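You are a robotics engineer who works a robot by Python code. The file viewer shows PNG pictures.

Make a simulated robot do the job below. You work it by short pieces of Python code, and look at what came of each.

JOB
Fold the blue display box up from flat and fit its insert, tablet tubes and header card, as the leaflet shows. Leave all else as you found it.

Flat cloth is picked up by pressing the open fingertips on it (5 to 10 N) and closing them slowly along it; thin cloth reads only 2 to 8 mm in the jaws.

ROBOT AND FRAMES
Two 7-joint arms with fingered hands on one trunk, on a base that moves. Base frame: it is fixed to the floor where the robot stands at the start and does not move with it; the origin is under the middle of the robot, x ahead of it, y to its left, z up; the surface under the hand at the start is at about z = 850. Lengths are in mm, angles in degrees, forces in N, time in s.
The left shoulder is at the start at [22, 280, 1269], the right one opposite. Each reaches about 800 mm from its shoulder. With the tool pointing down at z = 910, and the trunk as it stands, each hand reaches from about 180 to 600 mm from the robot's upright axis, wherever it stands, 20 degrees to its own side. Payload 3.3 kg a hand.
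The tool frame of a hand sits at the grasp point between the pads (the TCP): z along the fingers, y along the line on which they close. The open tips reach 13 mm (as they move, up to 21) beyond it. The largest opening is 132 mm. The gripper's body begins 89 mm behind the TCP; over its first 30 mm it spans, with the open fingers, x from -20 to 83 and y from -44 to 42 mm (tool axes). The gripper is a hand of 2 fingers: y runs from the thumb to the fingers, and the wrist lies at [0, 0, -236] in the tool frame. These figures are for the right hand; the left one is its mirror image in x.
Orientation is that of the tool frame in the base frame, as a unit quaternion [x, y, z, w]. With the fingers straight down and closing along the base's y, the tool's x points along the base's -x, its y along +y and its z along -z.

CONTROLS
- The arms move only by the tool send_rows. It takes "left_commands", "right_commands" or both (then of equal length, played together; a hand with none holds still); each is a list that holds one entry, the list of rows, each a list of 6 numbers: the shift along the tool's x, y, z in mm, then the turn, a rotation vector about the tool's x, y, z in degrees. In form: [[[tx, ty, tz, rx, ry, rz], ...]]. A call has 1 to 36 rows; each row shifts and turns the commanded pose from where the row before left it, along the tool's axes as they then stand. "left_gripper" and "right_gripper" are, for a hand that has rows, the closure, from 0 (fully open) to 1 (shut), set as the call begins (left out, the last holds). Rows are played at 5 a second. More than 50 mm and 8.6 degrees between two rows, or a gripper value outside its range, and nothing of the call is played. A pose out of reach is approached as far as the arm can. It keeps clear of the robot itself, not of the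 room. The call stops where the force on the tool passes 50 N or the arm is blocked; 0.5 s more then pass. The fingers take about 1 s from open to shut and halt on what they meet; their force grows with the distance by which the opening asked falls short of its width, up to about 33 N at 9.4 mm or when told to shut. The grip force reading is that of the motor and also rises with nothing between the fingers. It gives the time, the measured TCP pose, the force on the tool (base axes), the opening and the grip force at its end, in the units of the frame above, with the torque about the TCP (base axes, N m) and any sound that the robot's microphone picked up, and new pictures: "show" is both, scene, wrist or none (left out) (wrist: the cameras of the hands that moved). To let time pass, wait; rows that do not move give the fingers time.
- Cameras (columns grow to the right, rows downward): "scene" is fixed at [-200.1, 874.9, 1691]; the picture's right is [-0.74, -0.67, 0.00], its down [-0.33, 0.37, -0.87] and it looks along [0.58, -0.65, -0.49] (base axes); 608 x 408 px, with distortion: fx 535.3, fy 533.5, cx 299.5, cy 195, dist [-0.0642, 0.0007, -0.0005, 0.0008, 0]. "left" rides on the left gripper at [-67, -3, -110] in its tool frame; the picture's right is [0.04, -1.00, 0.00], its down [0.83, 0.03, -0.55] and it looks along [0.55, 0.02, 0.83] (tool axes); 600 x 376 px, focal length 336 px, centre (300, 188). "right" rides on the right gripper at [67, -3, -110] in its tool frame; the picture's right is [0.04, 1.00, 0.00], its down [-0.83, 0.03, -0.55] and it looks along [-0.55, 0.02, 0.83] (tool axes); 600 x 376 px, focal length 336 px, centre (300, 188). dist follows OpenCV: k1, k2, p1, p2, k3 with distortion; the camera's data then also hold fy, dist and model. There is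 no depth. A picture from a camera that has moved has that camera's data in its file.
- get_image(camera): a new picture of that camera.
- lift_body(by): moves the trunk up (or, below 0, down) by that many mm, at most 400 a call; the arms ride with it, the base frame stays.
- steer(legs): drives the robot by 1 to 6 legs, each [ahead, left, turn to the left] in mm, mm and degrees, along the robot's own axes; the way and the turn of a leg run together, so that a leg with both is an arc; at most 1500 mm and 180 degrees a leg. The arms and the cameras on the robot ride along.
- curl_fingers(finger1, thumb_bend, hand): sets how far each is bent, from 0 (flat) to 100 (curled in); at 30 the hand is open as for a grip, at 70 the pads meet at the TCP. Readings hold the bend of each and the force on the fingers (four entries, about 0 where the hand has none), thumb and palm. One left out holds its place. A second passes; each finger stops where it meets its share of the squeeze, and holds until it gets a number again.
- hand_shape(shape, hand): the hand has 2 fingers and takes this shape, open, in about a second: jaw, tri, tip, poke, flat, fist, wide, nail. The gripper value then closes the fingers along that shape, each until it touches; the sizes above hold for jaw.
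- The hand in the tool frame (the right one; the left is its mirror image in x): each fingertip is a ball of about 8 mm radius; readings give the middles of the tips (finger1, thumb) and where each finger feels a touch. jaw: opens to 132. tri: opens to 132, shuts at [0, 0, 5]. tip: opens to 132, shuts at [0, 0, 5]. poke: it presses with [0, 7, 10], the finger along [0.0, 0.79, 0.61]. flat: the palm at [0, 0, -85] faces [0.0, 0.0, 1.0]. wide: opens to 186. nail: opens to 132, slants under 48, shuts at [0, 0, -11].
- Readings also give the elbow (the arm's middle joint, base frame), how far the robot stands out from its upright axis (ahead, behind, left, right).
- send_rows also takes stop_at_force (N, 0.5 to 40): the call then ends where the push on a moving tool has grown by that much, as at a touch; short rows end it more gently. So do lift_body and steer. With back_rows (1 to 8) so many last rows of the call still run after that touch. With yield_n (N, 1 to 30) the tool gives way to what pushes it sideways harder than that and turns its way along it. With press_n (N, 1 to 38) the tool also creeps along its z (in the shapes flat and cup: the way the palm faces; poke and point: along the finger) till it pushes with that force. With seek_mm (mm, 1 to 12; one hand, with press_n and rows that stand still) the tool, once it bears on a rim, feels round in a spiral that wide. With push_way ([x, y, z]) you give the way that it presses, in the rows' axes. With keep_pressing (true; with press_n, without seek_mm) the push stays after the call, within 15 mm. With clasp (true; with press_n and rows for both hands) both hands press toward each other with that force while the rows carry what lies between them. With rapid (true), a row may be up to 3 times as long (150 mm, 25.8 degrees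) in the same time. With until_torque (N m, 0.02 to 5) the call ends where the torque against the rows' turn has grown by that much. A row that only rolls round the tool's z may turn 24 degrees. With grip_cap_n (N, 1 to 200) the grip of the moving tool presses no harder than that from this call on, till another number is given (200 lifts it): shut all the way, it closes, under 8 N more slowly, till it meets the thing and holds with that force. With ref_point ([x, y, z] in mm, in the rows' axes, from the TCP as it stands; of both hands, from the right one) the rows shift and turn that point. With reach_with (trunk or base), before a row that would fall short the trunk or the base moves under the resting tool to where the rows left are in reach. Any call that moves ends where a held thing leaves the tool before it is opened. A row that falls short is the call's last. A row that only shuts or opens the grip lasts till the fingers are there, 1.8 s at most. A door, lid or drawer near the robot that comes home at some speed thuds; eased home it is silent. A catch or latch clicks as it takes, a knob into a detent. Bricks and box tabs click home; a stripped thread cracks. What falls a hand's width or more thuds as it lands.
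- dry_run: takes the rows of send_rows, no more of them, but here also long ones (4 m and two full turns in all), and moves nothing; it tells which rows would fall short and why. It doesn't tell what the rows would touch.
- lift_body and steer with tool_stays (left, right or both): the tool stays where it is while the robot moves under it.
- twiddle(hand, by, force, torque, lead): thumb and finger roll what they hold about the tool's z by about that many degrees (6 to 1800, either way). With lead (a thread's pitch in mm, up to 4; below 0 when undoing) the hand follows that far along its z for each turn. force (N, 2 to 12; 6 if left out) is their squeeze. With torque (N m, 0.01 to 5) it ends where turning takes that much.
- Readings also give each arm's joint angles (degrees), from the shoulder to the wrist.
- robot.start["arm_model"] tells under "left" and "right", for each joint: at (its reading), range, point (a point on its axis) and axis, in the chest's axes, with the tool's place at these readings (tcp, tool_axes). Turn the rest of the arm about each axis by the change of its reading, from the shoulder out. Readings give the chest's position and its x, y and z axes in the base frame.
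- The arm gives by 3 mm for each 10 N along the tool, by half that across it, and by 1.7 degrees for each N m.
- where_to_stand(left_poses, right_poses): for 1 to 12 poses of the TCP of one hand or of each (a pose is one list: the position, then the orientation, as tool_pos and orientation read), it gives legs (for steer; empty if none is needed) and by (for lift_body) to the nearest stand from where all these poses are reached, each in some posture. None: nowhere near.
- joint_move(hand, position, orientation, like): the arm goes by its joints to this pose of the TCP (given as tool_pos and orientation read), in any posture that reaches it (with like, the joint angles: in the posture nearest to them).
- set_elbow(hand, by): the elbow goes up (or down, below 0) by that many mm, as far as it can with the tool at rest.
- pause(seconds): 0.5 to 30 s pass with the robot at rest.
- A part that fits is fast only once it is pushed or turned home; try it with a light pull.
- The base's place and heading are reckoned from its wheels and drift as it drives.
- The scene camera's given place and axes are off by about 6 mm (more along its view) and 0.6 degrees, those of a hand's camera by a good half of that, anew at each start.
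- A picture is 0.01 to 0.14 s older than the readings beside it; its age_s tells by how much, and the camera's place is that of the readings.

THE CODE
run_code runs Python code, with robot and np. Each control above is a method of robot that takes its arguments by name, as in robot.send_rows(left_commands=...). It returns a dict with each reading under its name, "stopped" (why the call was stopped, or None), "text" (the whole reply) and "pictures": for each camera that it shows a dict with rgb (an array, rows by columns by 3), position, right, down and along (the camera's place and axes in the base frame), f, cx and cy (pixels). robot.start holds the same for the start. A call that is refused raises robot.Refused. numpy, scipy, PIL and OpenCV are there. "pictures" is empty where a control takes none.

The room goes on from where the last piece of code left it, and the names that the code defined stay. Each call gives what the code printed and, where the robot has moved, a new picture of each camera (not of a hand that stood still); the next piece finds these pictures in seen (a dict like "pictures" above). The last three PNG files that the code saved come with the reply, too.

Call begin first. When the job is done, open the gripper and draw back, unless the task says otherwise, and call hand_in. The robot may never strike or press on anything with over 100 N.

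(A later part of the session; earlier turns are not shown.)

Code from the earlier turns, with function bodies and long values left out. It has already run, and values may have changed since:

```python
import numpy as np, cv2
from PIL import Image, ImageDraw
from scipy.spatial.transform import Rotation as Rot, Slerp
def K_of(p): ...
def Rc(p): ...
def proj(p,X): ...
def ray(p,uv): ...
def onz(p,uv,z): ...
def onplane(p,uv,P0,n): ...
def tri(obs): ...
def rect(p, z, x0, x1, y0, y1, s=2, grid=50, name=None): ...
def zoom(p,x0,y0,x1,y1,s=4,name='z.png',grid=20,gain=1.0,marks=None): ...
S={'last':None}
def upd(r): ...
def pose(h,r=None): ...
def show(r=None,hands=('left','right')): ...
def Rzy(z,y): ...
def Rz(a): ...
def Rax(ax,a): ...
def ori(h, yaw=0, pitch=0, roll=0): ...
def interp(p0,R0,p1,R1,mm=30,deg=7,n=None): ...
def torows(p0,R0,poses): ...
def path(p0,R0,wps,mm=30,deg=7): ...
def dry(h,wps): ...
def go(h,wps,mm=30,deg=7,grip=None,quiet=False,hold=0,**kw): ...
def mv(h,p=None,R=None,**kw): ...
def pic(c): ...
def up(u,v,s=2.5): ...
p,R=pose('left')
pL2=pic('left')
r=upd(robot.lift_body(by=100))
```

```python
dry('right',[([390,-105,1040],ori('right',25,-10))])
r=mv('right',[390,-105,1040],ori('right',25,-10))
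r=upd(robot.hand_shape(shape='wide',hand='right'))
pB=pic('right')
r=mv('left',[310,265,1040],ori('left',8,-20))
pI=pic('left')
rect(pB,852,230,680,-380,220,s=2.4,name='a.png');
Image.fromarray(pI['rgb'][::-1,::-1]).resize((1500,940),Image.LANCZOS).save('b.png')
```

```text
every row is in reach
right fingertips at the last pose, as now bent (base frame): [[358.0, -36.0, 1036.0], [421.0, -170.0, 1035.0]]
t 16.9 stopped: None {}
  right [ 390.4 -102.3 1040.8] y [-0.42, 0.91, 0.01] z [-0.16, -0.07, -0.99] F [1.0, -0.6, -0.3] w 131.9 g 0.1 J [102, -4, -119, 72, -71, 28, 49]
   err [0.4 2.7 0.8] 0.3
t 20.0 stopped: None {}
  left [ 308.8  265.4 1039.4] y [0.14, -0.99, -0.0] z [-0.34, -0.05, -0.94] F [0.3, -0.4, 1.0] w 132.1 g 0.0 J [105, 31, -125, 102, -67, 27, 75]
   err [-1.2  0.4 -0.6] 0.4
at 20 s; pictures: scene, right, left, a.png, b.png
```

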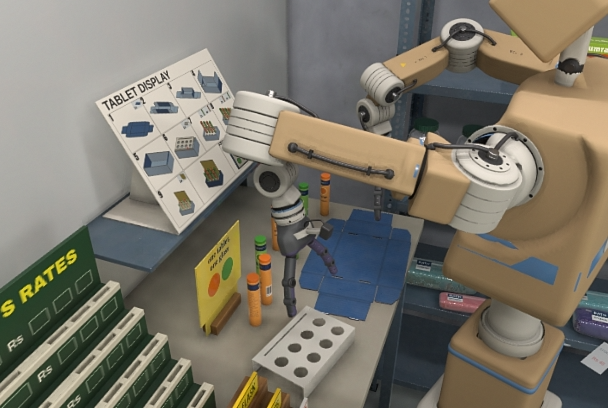

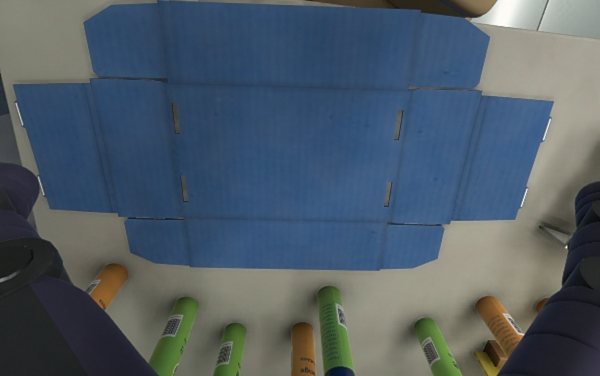

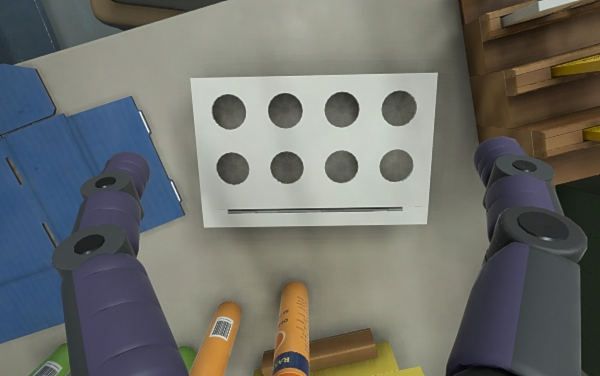

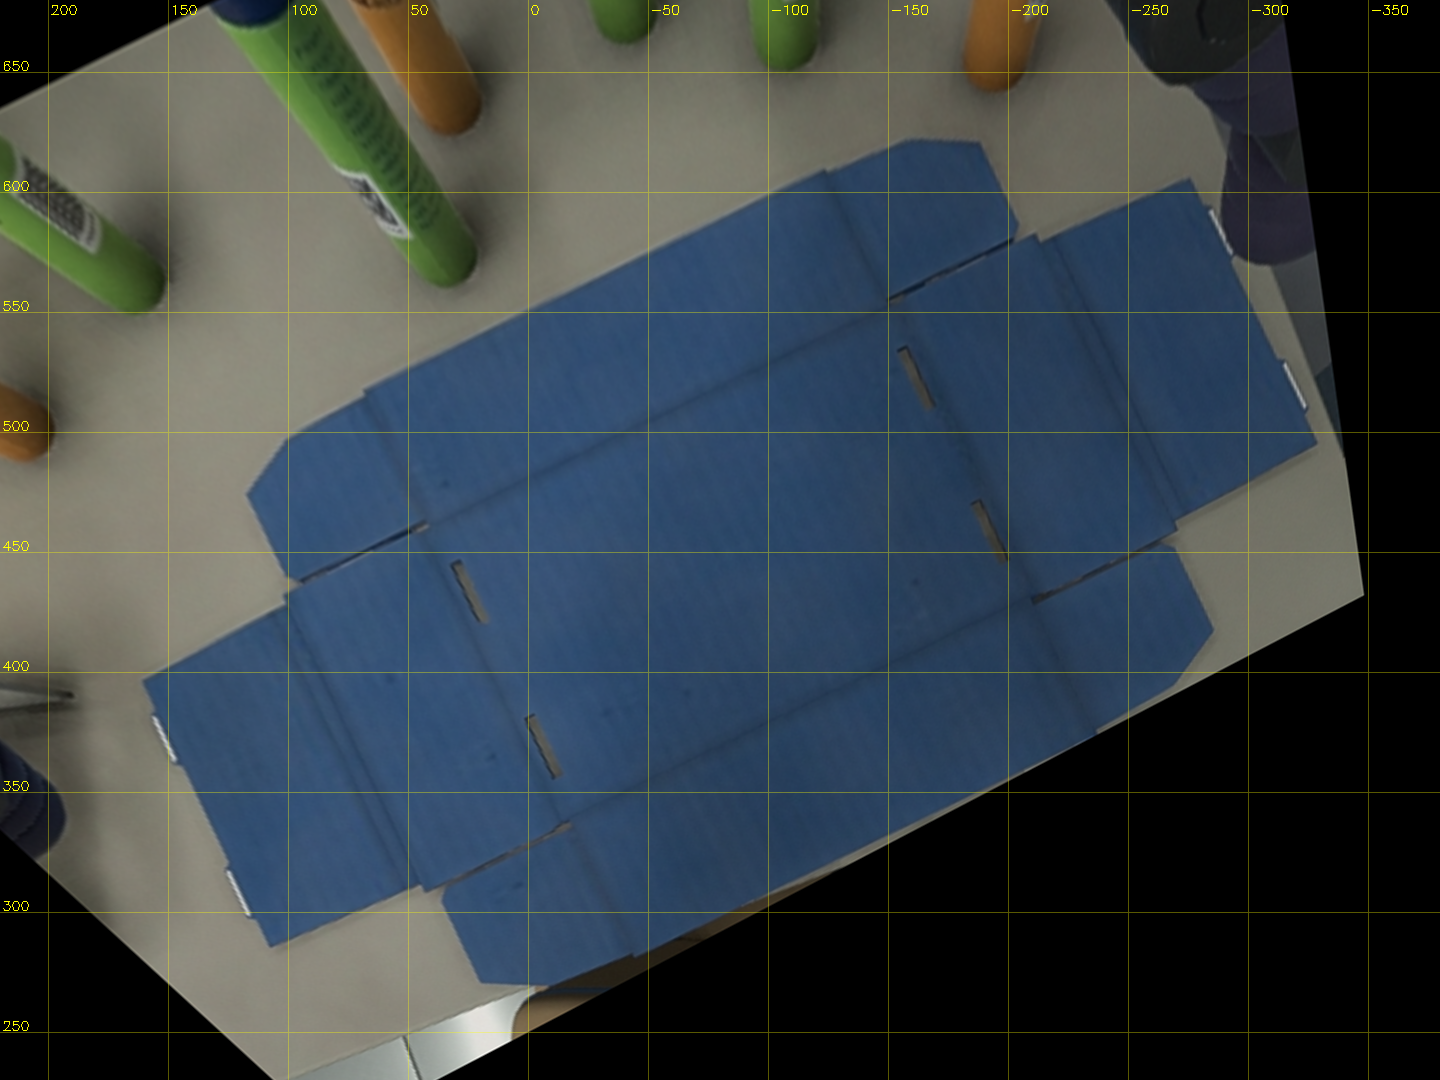

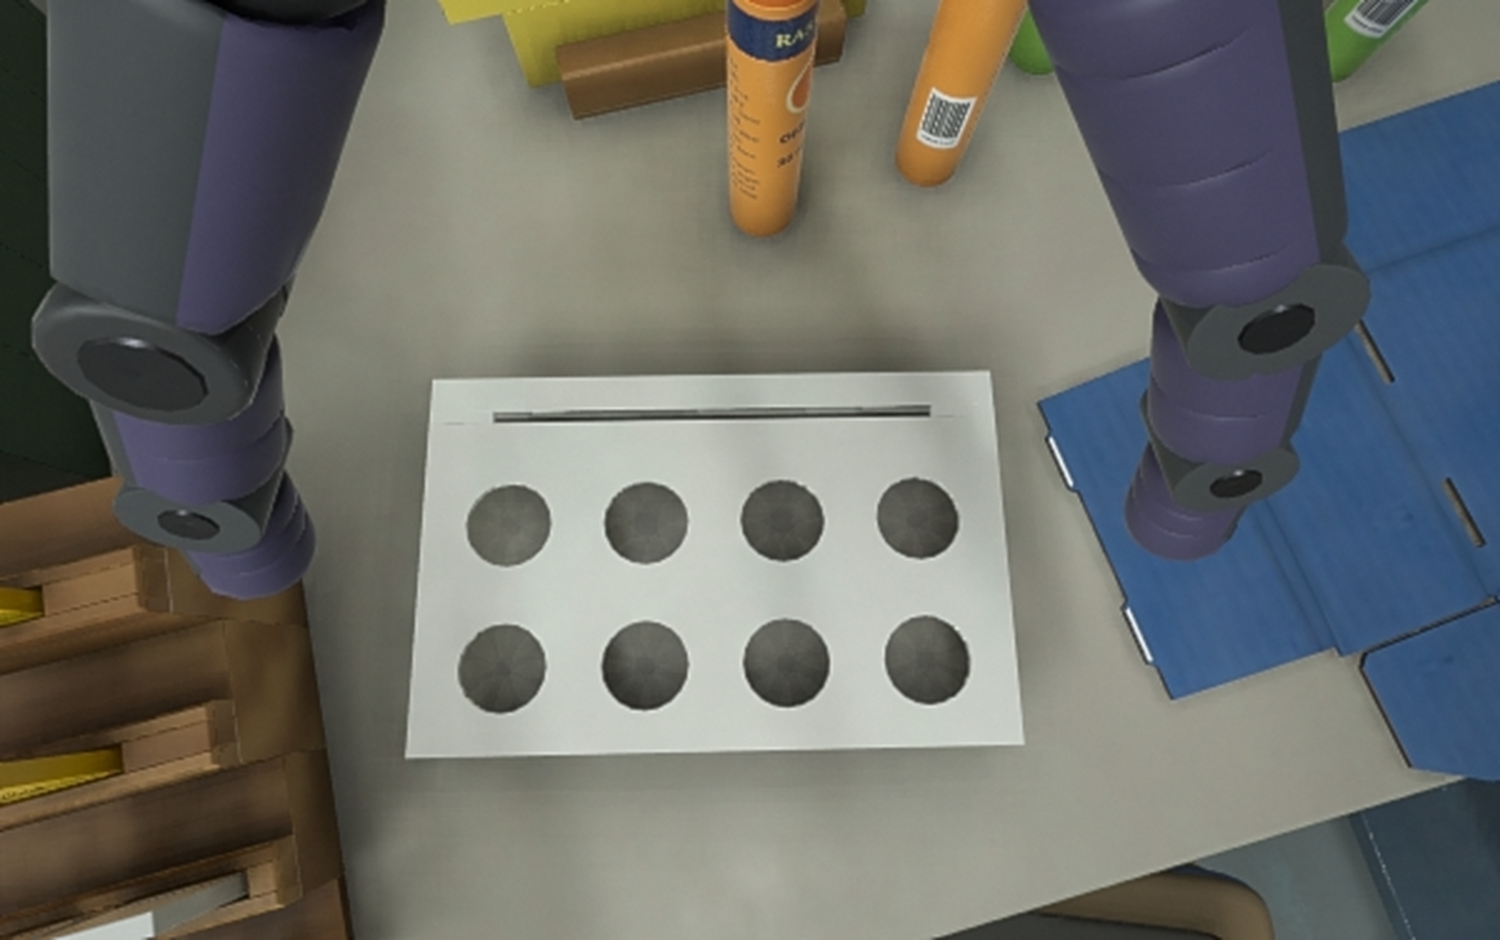

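```python
r=upd(robot.hand_shape(shape='nail',hand='right'))
print(r['right_fingertips'],r['right_bend'],r['right_grip_width'])
ims=[]
for g in [0.3,0.6,0.7,0.8,0.9,1.0]:
    r=upd(robot.send_rows(right_commands=[[[0]*6]*2],right_gripper=g,show='wrist'))
    print(g,r['right_fingertips'],r['right_bend'],r['right_grip_width'],r['right_finger_force'])
    ims.append(r['pictures']['right']['rgb'][::-1,::-1])
Image.fromarray(np.vstack([np.hstack(ims[:3]),np.hstack(ims[3:])])).save('a.png')
```

```text
[[0.3, 75.9, 4.4], [0.3, -75.4, 3.2]] [29.0, 19.0] 131.5
0.3 [[-0.3, 52.5, 5.1], [-0.1, -54.5, 5.2]] [42.0, 44.0] 88.9 0.1
0.6 [[0.4, 33.6, -7.6], [-0.3, -33.9, -8.0]] [58.0, 40.0] 52.5 0.1
0.7 [[0.4, 28.1, -10.8], [0.2, -29.2, -11.5]] [62.0, 46.0] 39.7 0.0
0.8 [[0.0, 18.9, -10.9], [-0.1, -22.2, -12.1]] [69.0, 51.0] 25.5 0.0
0.9 [[0.7, 13.5, -10.5], [-0.6, -15.3, -11.6]] [72.0, 56.0] 12.8 0.2
1.0 [[0.2, 4.7, -12.3], [-0.4, -6.0, -11.7]] [77.0, 87.0] 0.0 32.5
at 29 s; pictures: scene, right, a.png
```

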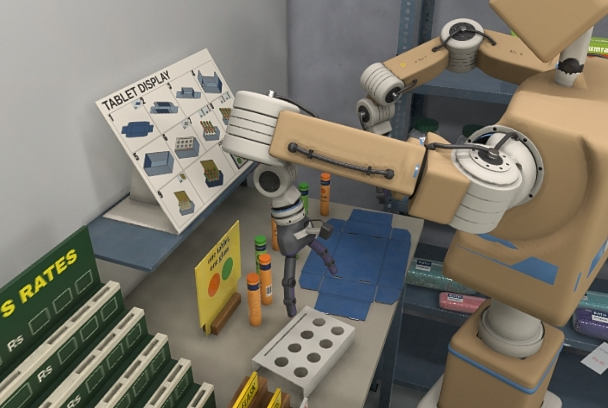

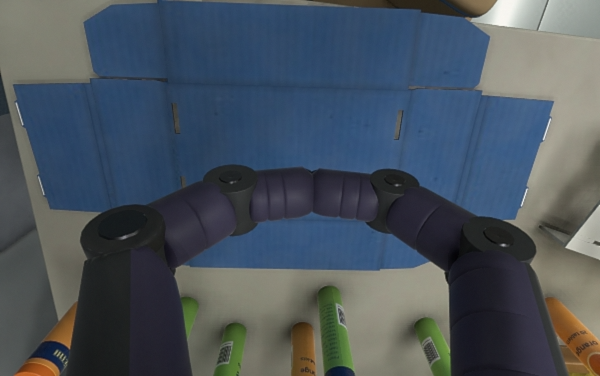

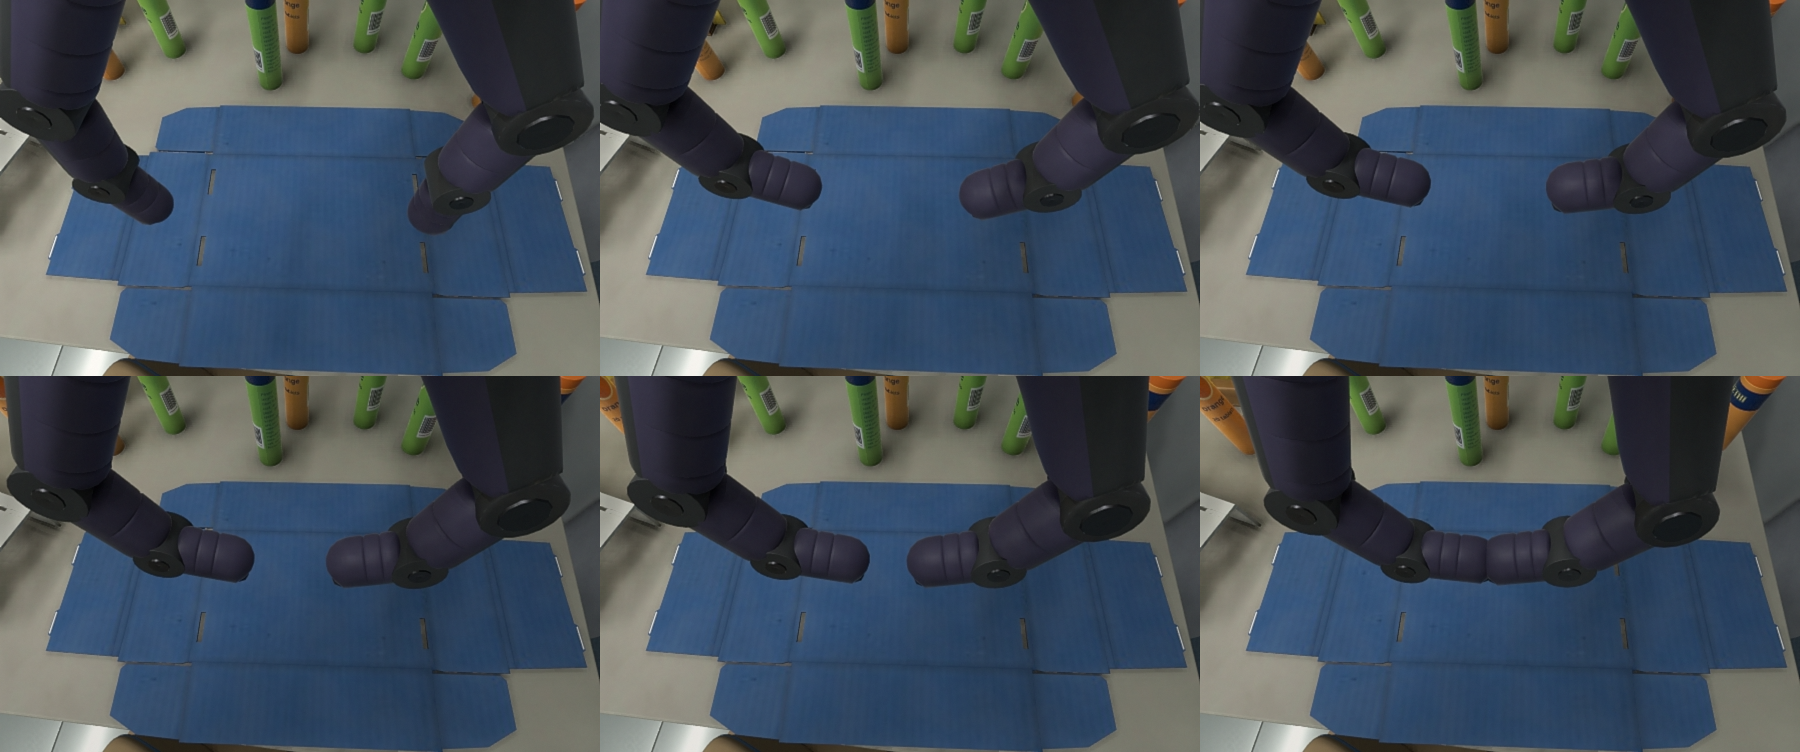

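```python
lib3=r'''
AM=robot.start['arm_model']
def fk(h,q,chest=None):
    m=AM[h]; pts=np.array(m['point'],float); ax=np.array(m['axis'],float)
    R=np.eye(3); t=np.zeros(3); P=[];A=[]
    for i in range(7):
        P.append(R@pts[i]+t); A.append(R@ax[i])
        Ri=Rot.from_rotvec(ax[i]/np.linalg.norm(ax[i])*np.radians(q[i]-m['at'][i])).as_matrix()
        t=R@(pts[i]-Ri@pts[i])+t; R=R@Ri
    tcp=R@np.array(m['tcp'])+t; T=R@np.array(m['tool_axes']).T
    r=S['last']; c=np.array(r['chest position']) if chest is None else np.array(chest); CA=np.array(r['chest axes']).T
    return CA@tcp+c, CA@T, np.array(P)@CA.T+c, np.array(A)@CA.T
'''
exec(lib3)
for h in ('left','right'):
    a=fk(h,S['last'][h+'_joint angles']); print(a[0],pose(h)[0],a[2][3],S['last'][h+'_elbow']); print(a[2])
r=mv('right',[400,-100,1020],ori('right',90,0),grip=0.68)
dry('left',[([380,120,1080],ori('left',-45,10)),([400,10,1010],ori('left',-90,50))])
```

```text
[ 305.   264.1 1042.8] [ 308.9  265.4 1039.6] [ 276.5  411.8 1425.4] [275.8, 412.0, 1429.1]
[[  20.8  213.8 1372.4]
 [  20.8  279.9 1372.3]
 [  92.7  325.5 1392. ]
 [ 276.5  411.8 1425.4]
 [ 378.7  265.6 1334.8]
 [ 384.8  275.1 1265. ]
 [ 366.2  272.5 1213.3]]
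[ 386.8 -103.7 1043.4] [ 390.9 -102.2 1041.1] [ 307.2 -236.6 1413.1] [306.8, -235.2, 1414.6]
[[  20.8 -214.5 1372.3]
 [  20.8 -280.5 1372.3]
 [ 106.4 -274.8 1388.7]
 [ 307.2 -236.6 1413.1]
 [ 402.   -75.1 1342.7]
 [ 423.   -88.2 1276.5]
 [ 414.7  -91.8 1222.2]]
t 31.3 stopped: None {}
  right [ 400.2 -100.6 1019. ] y [-1.0, -0.0, 0.0] z [-0.0, -0.0, -1.0] F [-0.1, -0.4, -0.1] w 40.6 g 0.0 J [106, 0, -127, 87, -53, 17, -2]
   err [ 0.2 -0.6 -1. ] 0.2
every row is in reach
left fingertips at the last pose, as now bent (base frame): [[326.0, 6.0, 1007.0], [475.0, 6.0, 1007.0]]
at 31 s; pictures: scene, right
```

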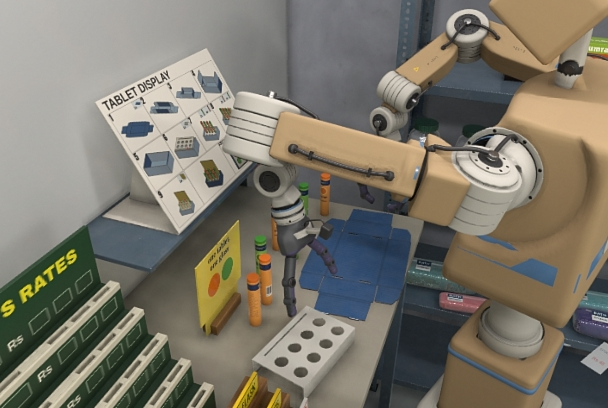

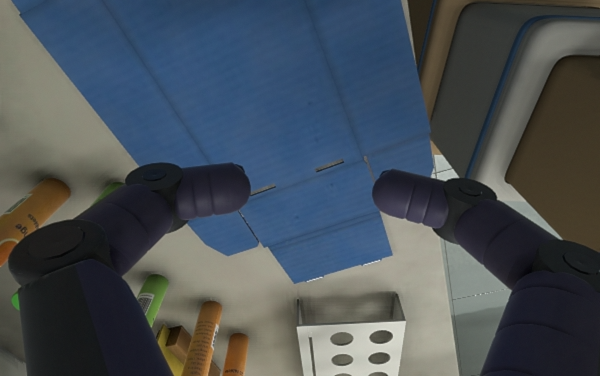

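```python
r=go('left',[([380,120,1080],ori('left',-45,10)),([400,-10,1010],ori('left',-90,50))])
pH=pic('left')
def handview(p,h,name=None,s=5,x=0):
    t,R=pose(h)
    ys=np.arange(-100,100,1/s); zs=np.arange(-140,30,1/s)
    Z,Y=np.meshgrid(zs,ys,indexing='ij')
    X=R.apply(np.stack([np.full_like(Y,x),Y,Z],-1).reshape(-1,3))+t
    uv=np.nan_to_num(proj(p,X.reshape(Y.shape+(3,))),nan=-10).astype(np.float32)
    im=cv2.remap(np.ascontiguousarray(p['rgb']),uv[...,0],uv[...,1],cv2.INTER_CUBIC)
    im=np.clip(255*(im/255.)**(1/1.5),0,255).astype(np.uint8)
    ov=im.copy()
    for y in range(-100,100,10): cv2.line(ov,(int((y+100)*s),0),(int((y+100)*s),im.shape[0]),(255,255,0),1)
    for z in range(-140,30,10): cv2.line(ov,(0,int((z+140)*s)),(im.shape[1],int((z+140)*s)),(255,255,0),1)
    im=cv2.addWeighted(ov,.2,im,.8,0)
    for y in range(-100,100,20): cv2.putText(im,str(y),(int((y+100)*s),12),0,.4,(255,0,0),1)
    for z in range(-140,30,20): cv2.putText(im,str(z),(0,int((z+140)*s)),0,.4,(255,0,0),1)
    for f in S['last'][h+'_fingertips']: cv2.circle(im,(int((f[1]+100)*s),int((f[2]+140)*s)),int(8*s),(255,0,0),1)
    if name: Image.fromarray(im).save(name)
    return im
handview(pH,'right','a.png',s=7);
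```

```text
t 35.3 stopped: None {}
  left [ 399.4   -8.8 1010.1] y [-1.0, 0.01, -0.01] z [0.0, -0.77, -0.64] F [0.5, 0.5, 0.6] w 132.1 g 0.1 J [84, 22, -121, 88, -10, 14, -20]
   err [-0.6  1.2  0.1] 0.5
at 35 s; pictures: scene, left, a.png
```

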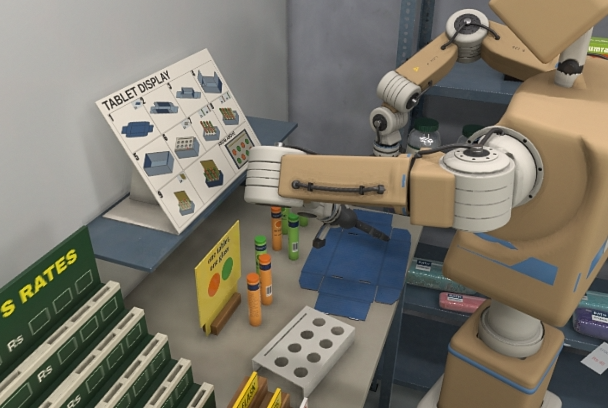

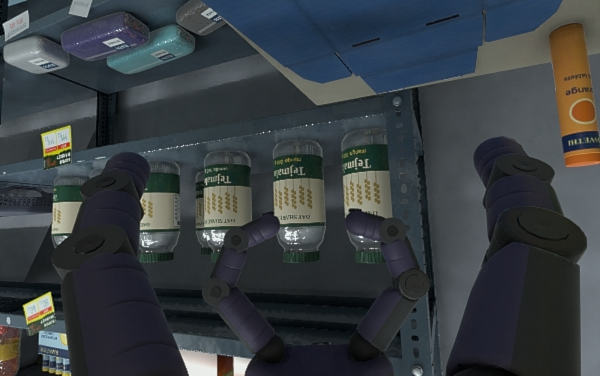

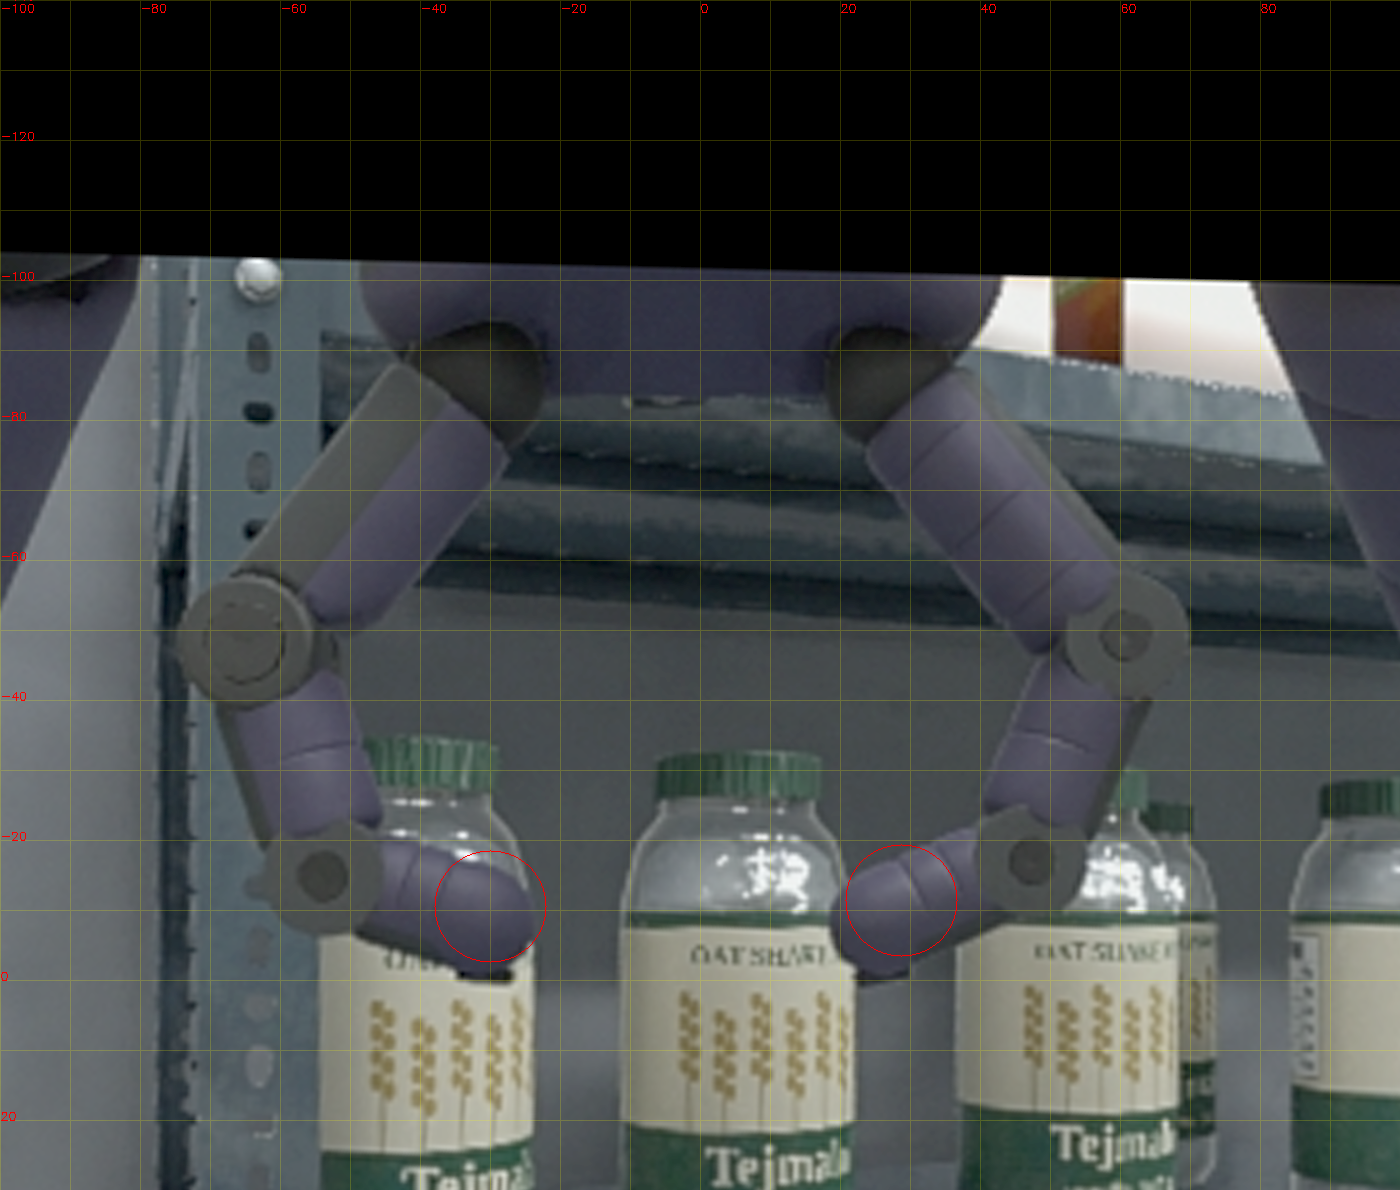

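```python
ims=[]
def rec(lbl):
    p=pic('left'); im=handview(p,'right',s=3); cv2.putText(im,lbl,(230,60),0,.7,(255,255,255),2); ims.append(im); print(lbl,S['last']['right_fingertips'],S['last']['right_bend'],S['last']['right_grip_width'])
def grip(h,g,n=2,**kw):
    return upd(robot.send_rows(**{h+'_commands':[[[0]*6]*n],h+'_gripper':float(g)},**kw))
upd(robot.hand_shape(shape='jaw',hand='right')); rec('jaw0')
grip('right',0.5); rec('jaw.5')
grip('right',0.8); rec('jaw.8')
grip('right',1); rec('jaw1')
upd(robot.hand_shape(shape='poke',hand='right')); rec('poke')
upd(robot.hand_shape(shape='flat',hand='right')); rec('flat')
upd(robot.hand_shape(shape='wide',hand='right')); rec('wide')
grip('right',0.2); rec('wide.2')
upd(robot.hand_shape(shape='tip',hand='right')); grip('right',0.8); rec('tip.8')
Image.fromarray(np.vstack([np.hstack(ims[i:i+3]) for i in (0,3,6)])).save('a.png')
```

```text
jaw0 [[-0.4, 73.1, 5.9], [0.0, -73.2, 4.1]] [30.0, 32.0] 126.9
jaw.5 [[-0.9, 40.9, 5.8], [0.4, -41.8, 4.5]] [50.0, 50.0] 65.5
jaw.8 [[0.2, 20.2, 4.9], [0.3, -21.1, 5.1]] [62.0, 62.0] 26.7
jaw1 [[-0.2, 5.8, 4.7], [0.0, -2.6, 3.3]] [71.0, 70.0] 0.0
poke [[0.4, 7.9, -30.2], [0.3, 3.6, 4.8]] [81.0, 33.0] 0.0
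flat [[0.2, 32.4, 15.7], [0.4, 22.8, 2.0]] [52.0, 30.0] 0.0
wide [[0.1, 98.4, -10.7], [0.1, -97.2, -9.9]] [5.0, 0.0] 174.9
wide.2 [[-0.1, 79.4, 2.0], [-0.3, -81.8, 0.0]] [26.0, 16.0] 148.5
tip.8 [[0.0, 19.9, 4.3], [-0.1, -21.8, 4.0]] [63.0, 62.0] 25.9
at 50 s; pictures: scene, right, a.png
```

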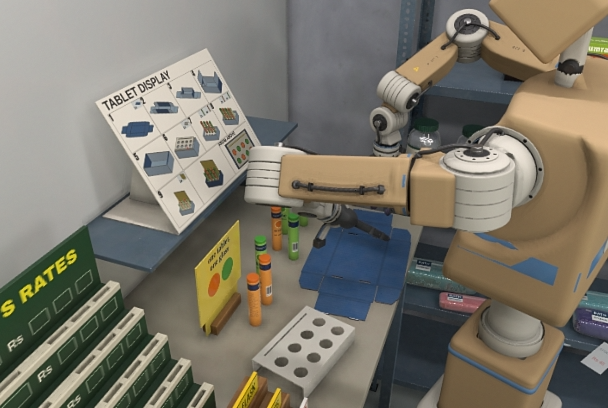

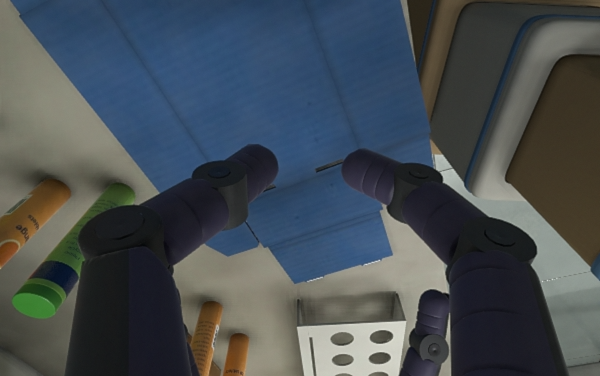

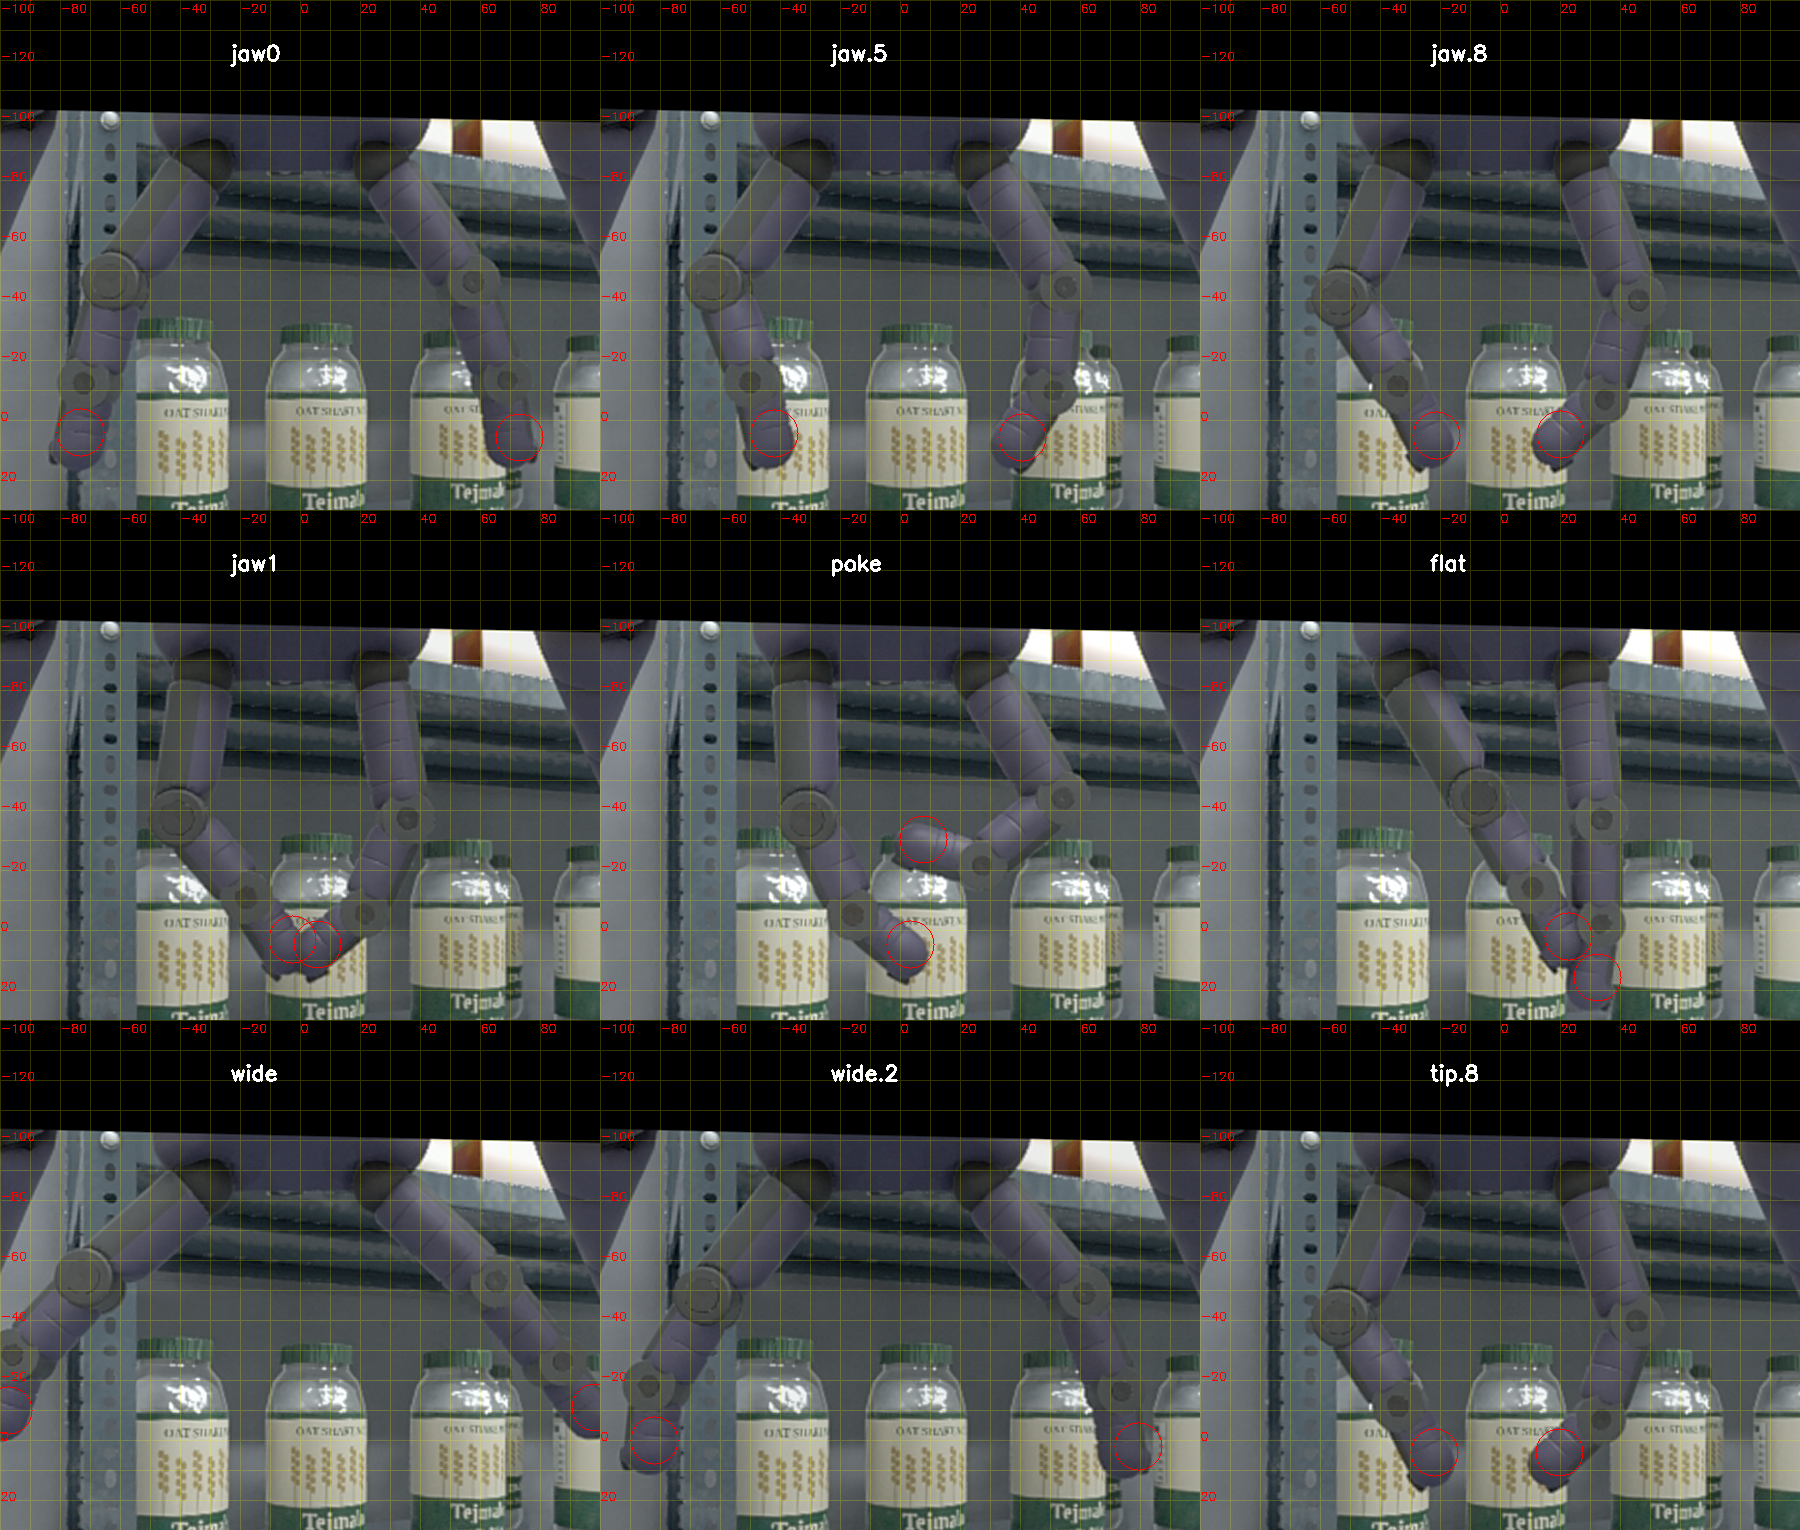

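```python
upd(robot.hand_shape(shape='jaw',hand='right'))
r=mv('right',[430,-190,1100],ori('right',90,0))
pB2=pic('right')
upd(robot.hand_shape(shape='wide',hand='left'))
r=mv('left',[375,60,925],ori('left',-66,42))
pE1=pic('left')
Image.fromarray(pE1['rgb'][::-1,::-1]).resize((1800,1128),Image.LANCZOS).save('a.png')
```

```text
t 52.8 stopped: None {}
  right [ 429.3 -187.1 1099.3] y [-1.0, -0.0, 0.0] z [0.0, -0.0, -1.0] F [-0.4, 0.4, -1.2] w 131.0 g 0.1 J [116, 14, -126, 91, -60, 25, -15]
   err [-0.7  2.9 -0.7] 0.2
t 55.0 stopped: None {}
  left [371.   60.8 926.6] y [-0.91, -0.41, 0.01] z [0.27, -0.61, -0.74] F [0.2, 0.8, 0.0] w 185.4 g 0.1 J [74, 31, -124, 103, -5, -18, -14]
   err [-4.   0.8  1.6] 0.3
at 55 s; pictures: scene, right, left, a.png
```

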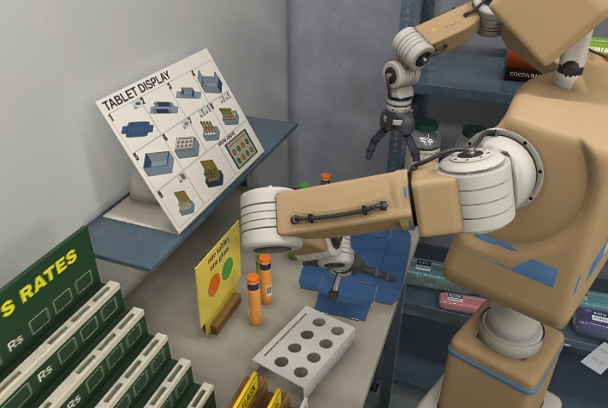

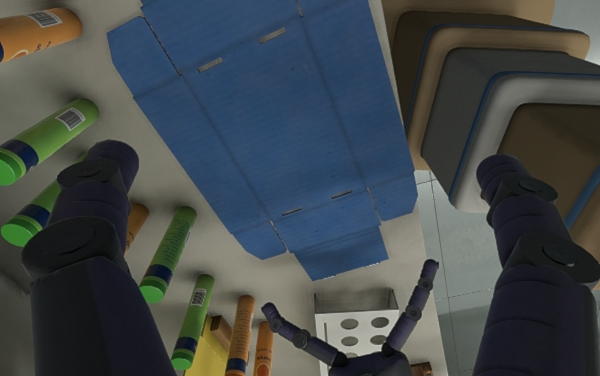

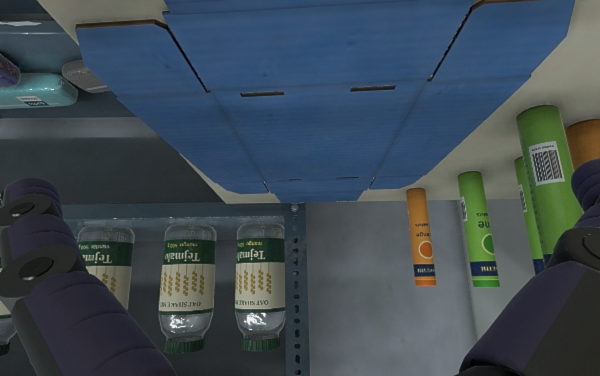

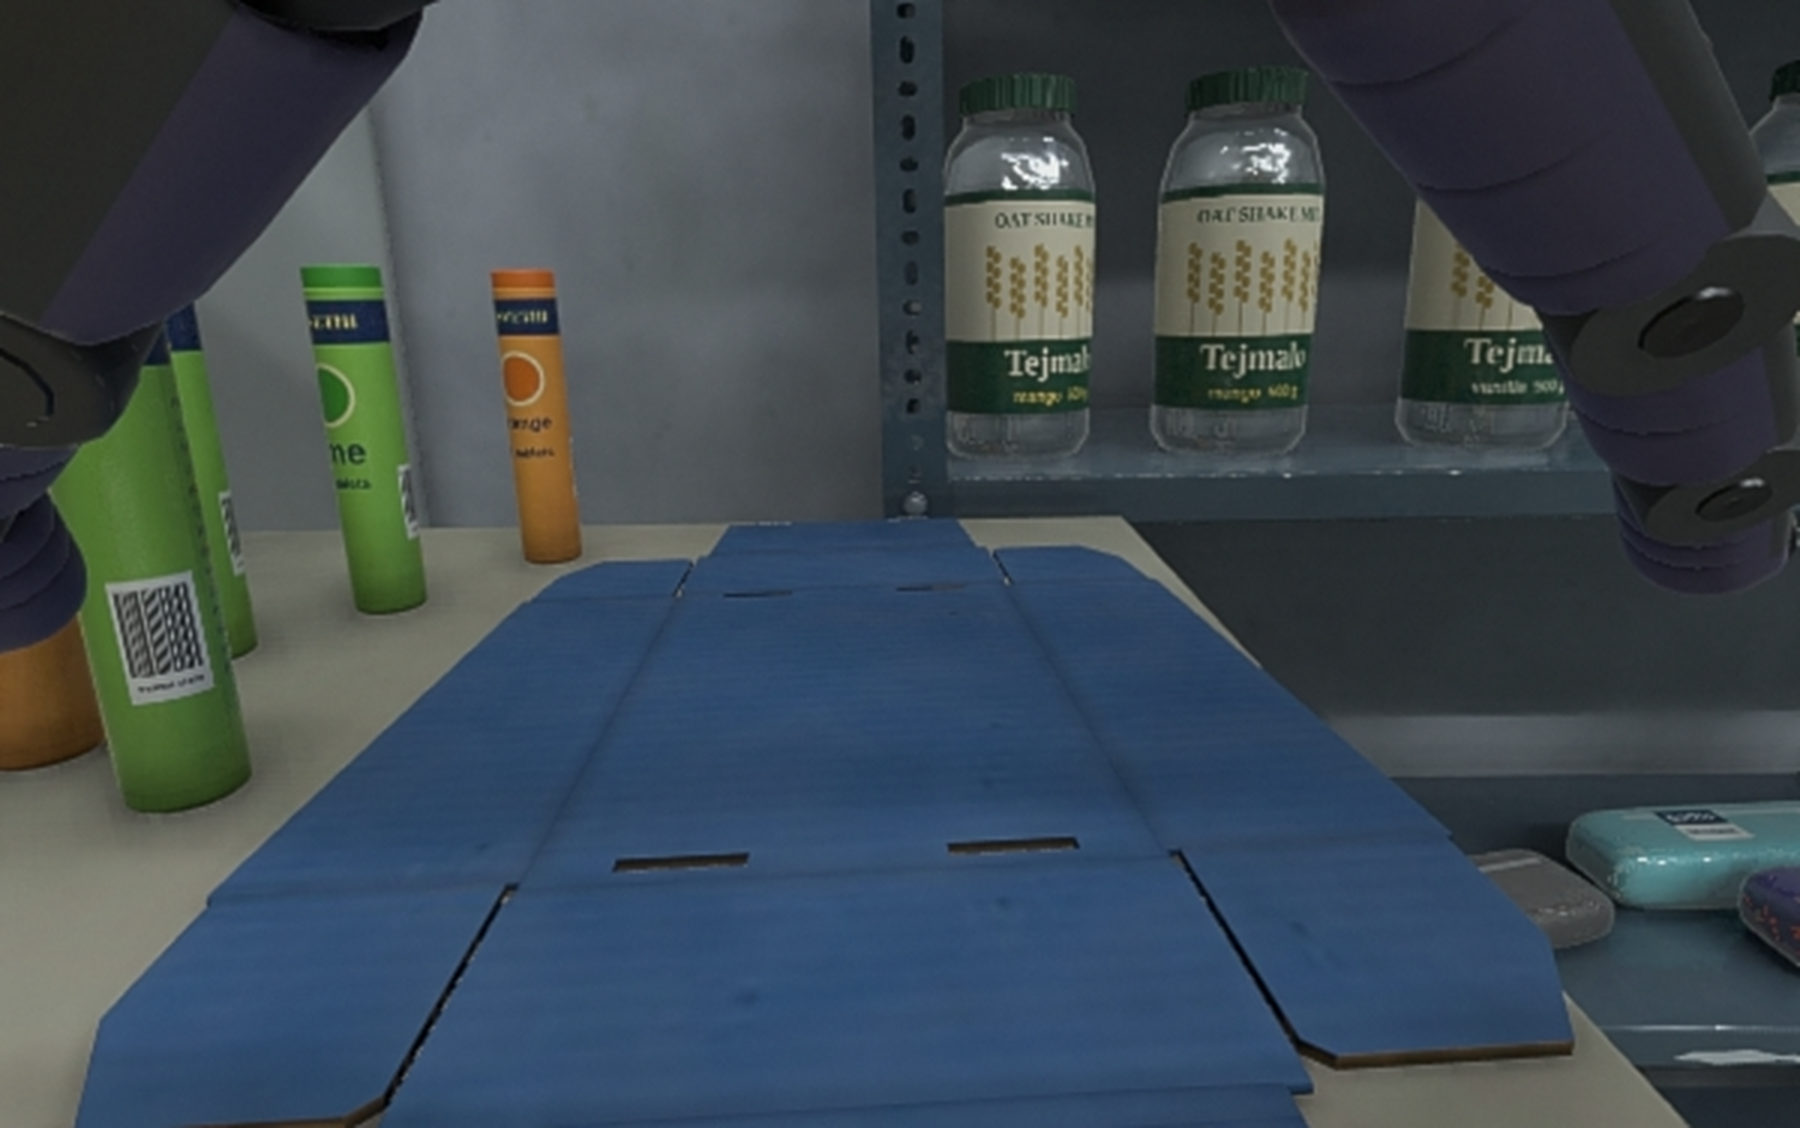

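```python
r=mv('left',[370,70,1040],ori('left',-60,5))
pE2=pic('left')
BOX={'c':np.array([445.5,-84.,850.]),'a':26.0}
def B(u,v,z=0,box=None):
    b=box or BOX; a=np.radians(b['a'])
    return b['c']+np.array([-np.sin(a)*u+np.cos(a)*v, np.cos(a)*u+np.sin(a)*v, z])
def Bd(u,v,z=0): return B(u,v,z)-BOX['c']
def toB(P):
    a=np.radians(BOX['a']); d=np.asarray(P,float)-BOX['c']
    return np.stack([-np.sin(a)*d[...,0]+np.cos(a)*d[...,1], np.cos(a)*d[...,0]+np.sin(a)*d[...,1], d[...,2]],-1)
def rectB(p,z,u0,u1,v0,v1,s=3,grid=20,name=None,gain=1.3):
    us=u1-np.arange(int((u1-u0)*s))/s; vs=v1-np.arange(int((v1-v0)*s))/s
    V,U=np.meshgrid(vs,us,indexing='ij'); a=np.radians(BOX['a'])
    X=np.stack([-np.sin(a)*U+np.cos(a)*V,np.cos(a)*U+np.sin(a)*V,np.full_like(U,z)],-1)+BOX['c']
    uv=np.nan_to_num(proj(p,X),nan=-10).astype(np.float32)
    im=cv2.remap(np.ascontiguousarray(p['rgb']),uv[...,0],uv[...,1],cv2.INTER_CUBIC)
    im=np.clip(255*(im/255.)**(1/gain),0,255).astype(np.uint8)
    if grid:
        ov=im.copy()
        for v in range(int(np.ceil(v0/grid))*grid,int(v1),grid): cv2.line(ov,(0,int((v1-v)*s)),(im.shape[1],int((v1-v)*s)),(255,255,0),1)
        for u in range(int(np.ceil(u0/grid))*grid,int(u1),grid): cv2.line(ov,(int((u1-u)*s),0),(int((u1-u)*s),im.shape[0]),(255,255,0),1)
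        im=cv2.addWeighted(ov,.2,im,.8,0)
        for v in range(int(np.ceil(v0/grid))*grid,int(v1),grid): cv2.putText(im,str(v),(2,int((v1-v)*s)-2),0,.45,(255,255,0),1)
        for u in range(int(np.ceil(u0/grid))*grid,int(u1),grid): cv2.putText(im,str(u),(int((u1-u)*s)+2,14),0,.4,(255,255,0),1)
    if name: Image.fromarray(im).save(name)
    return im
rectB(pB,4,60,260,-150,150,s=5,name='a.png');rectB(pB,4,-260,-60,-150,150,s=5,name='b.png');
```

```text
t 56.9 stopped: None {}
  left [ 373.6   67.6 1039. ] y [-0.87, -0.5, -0.0] z [0.04, -0.07, -1.0] F [0.5, 0.2, -0.7] w 185.4 g 0.1 J [103, 4, -114, 96, -61, 8, 33]
   err [ 3.6 -2.4 -1. ] 0.2
at 57 s; pictures: scene, left, a.png, b.png
```

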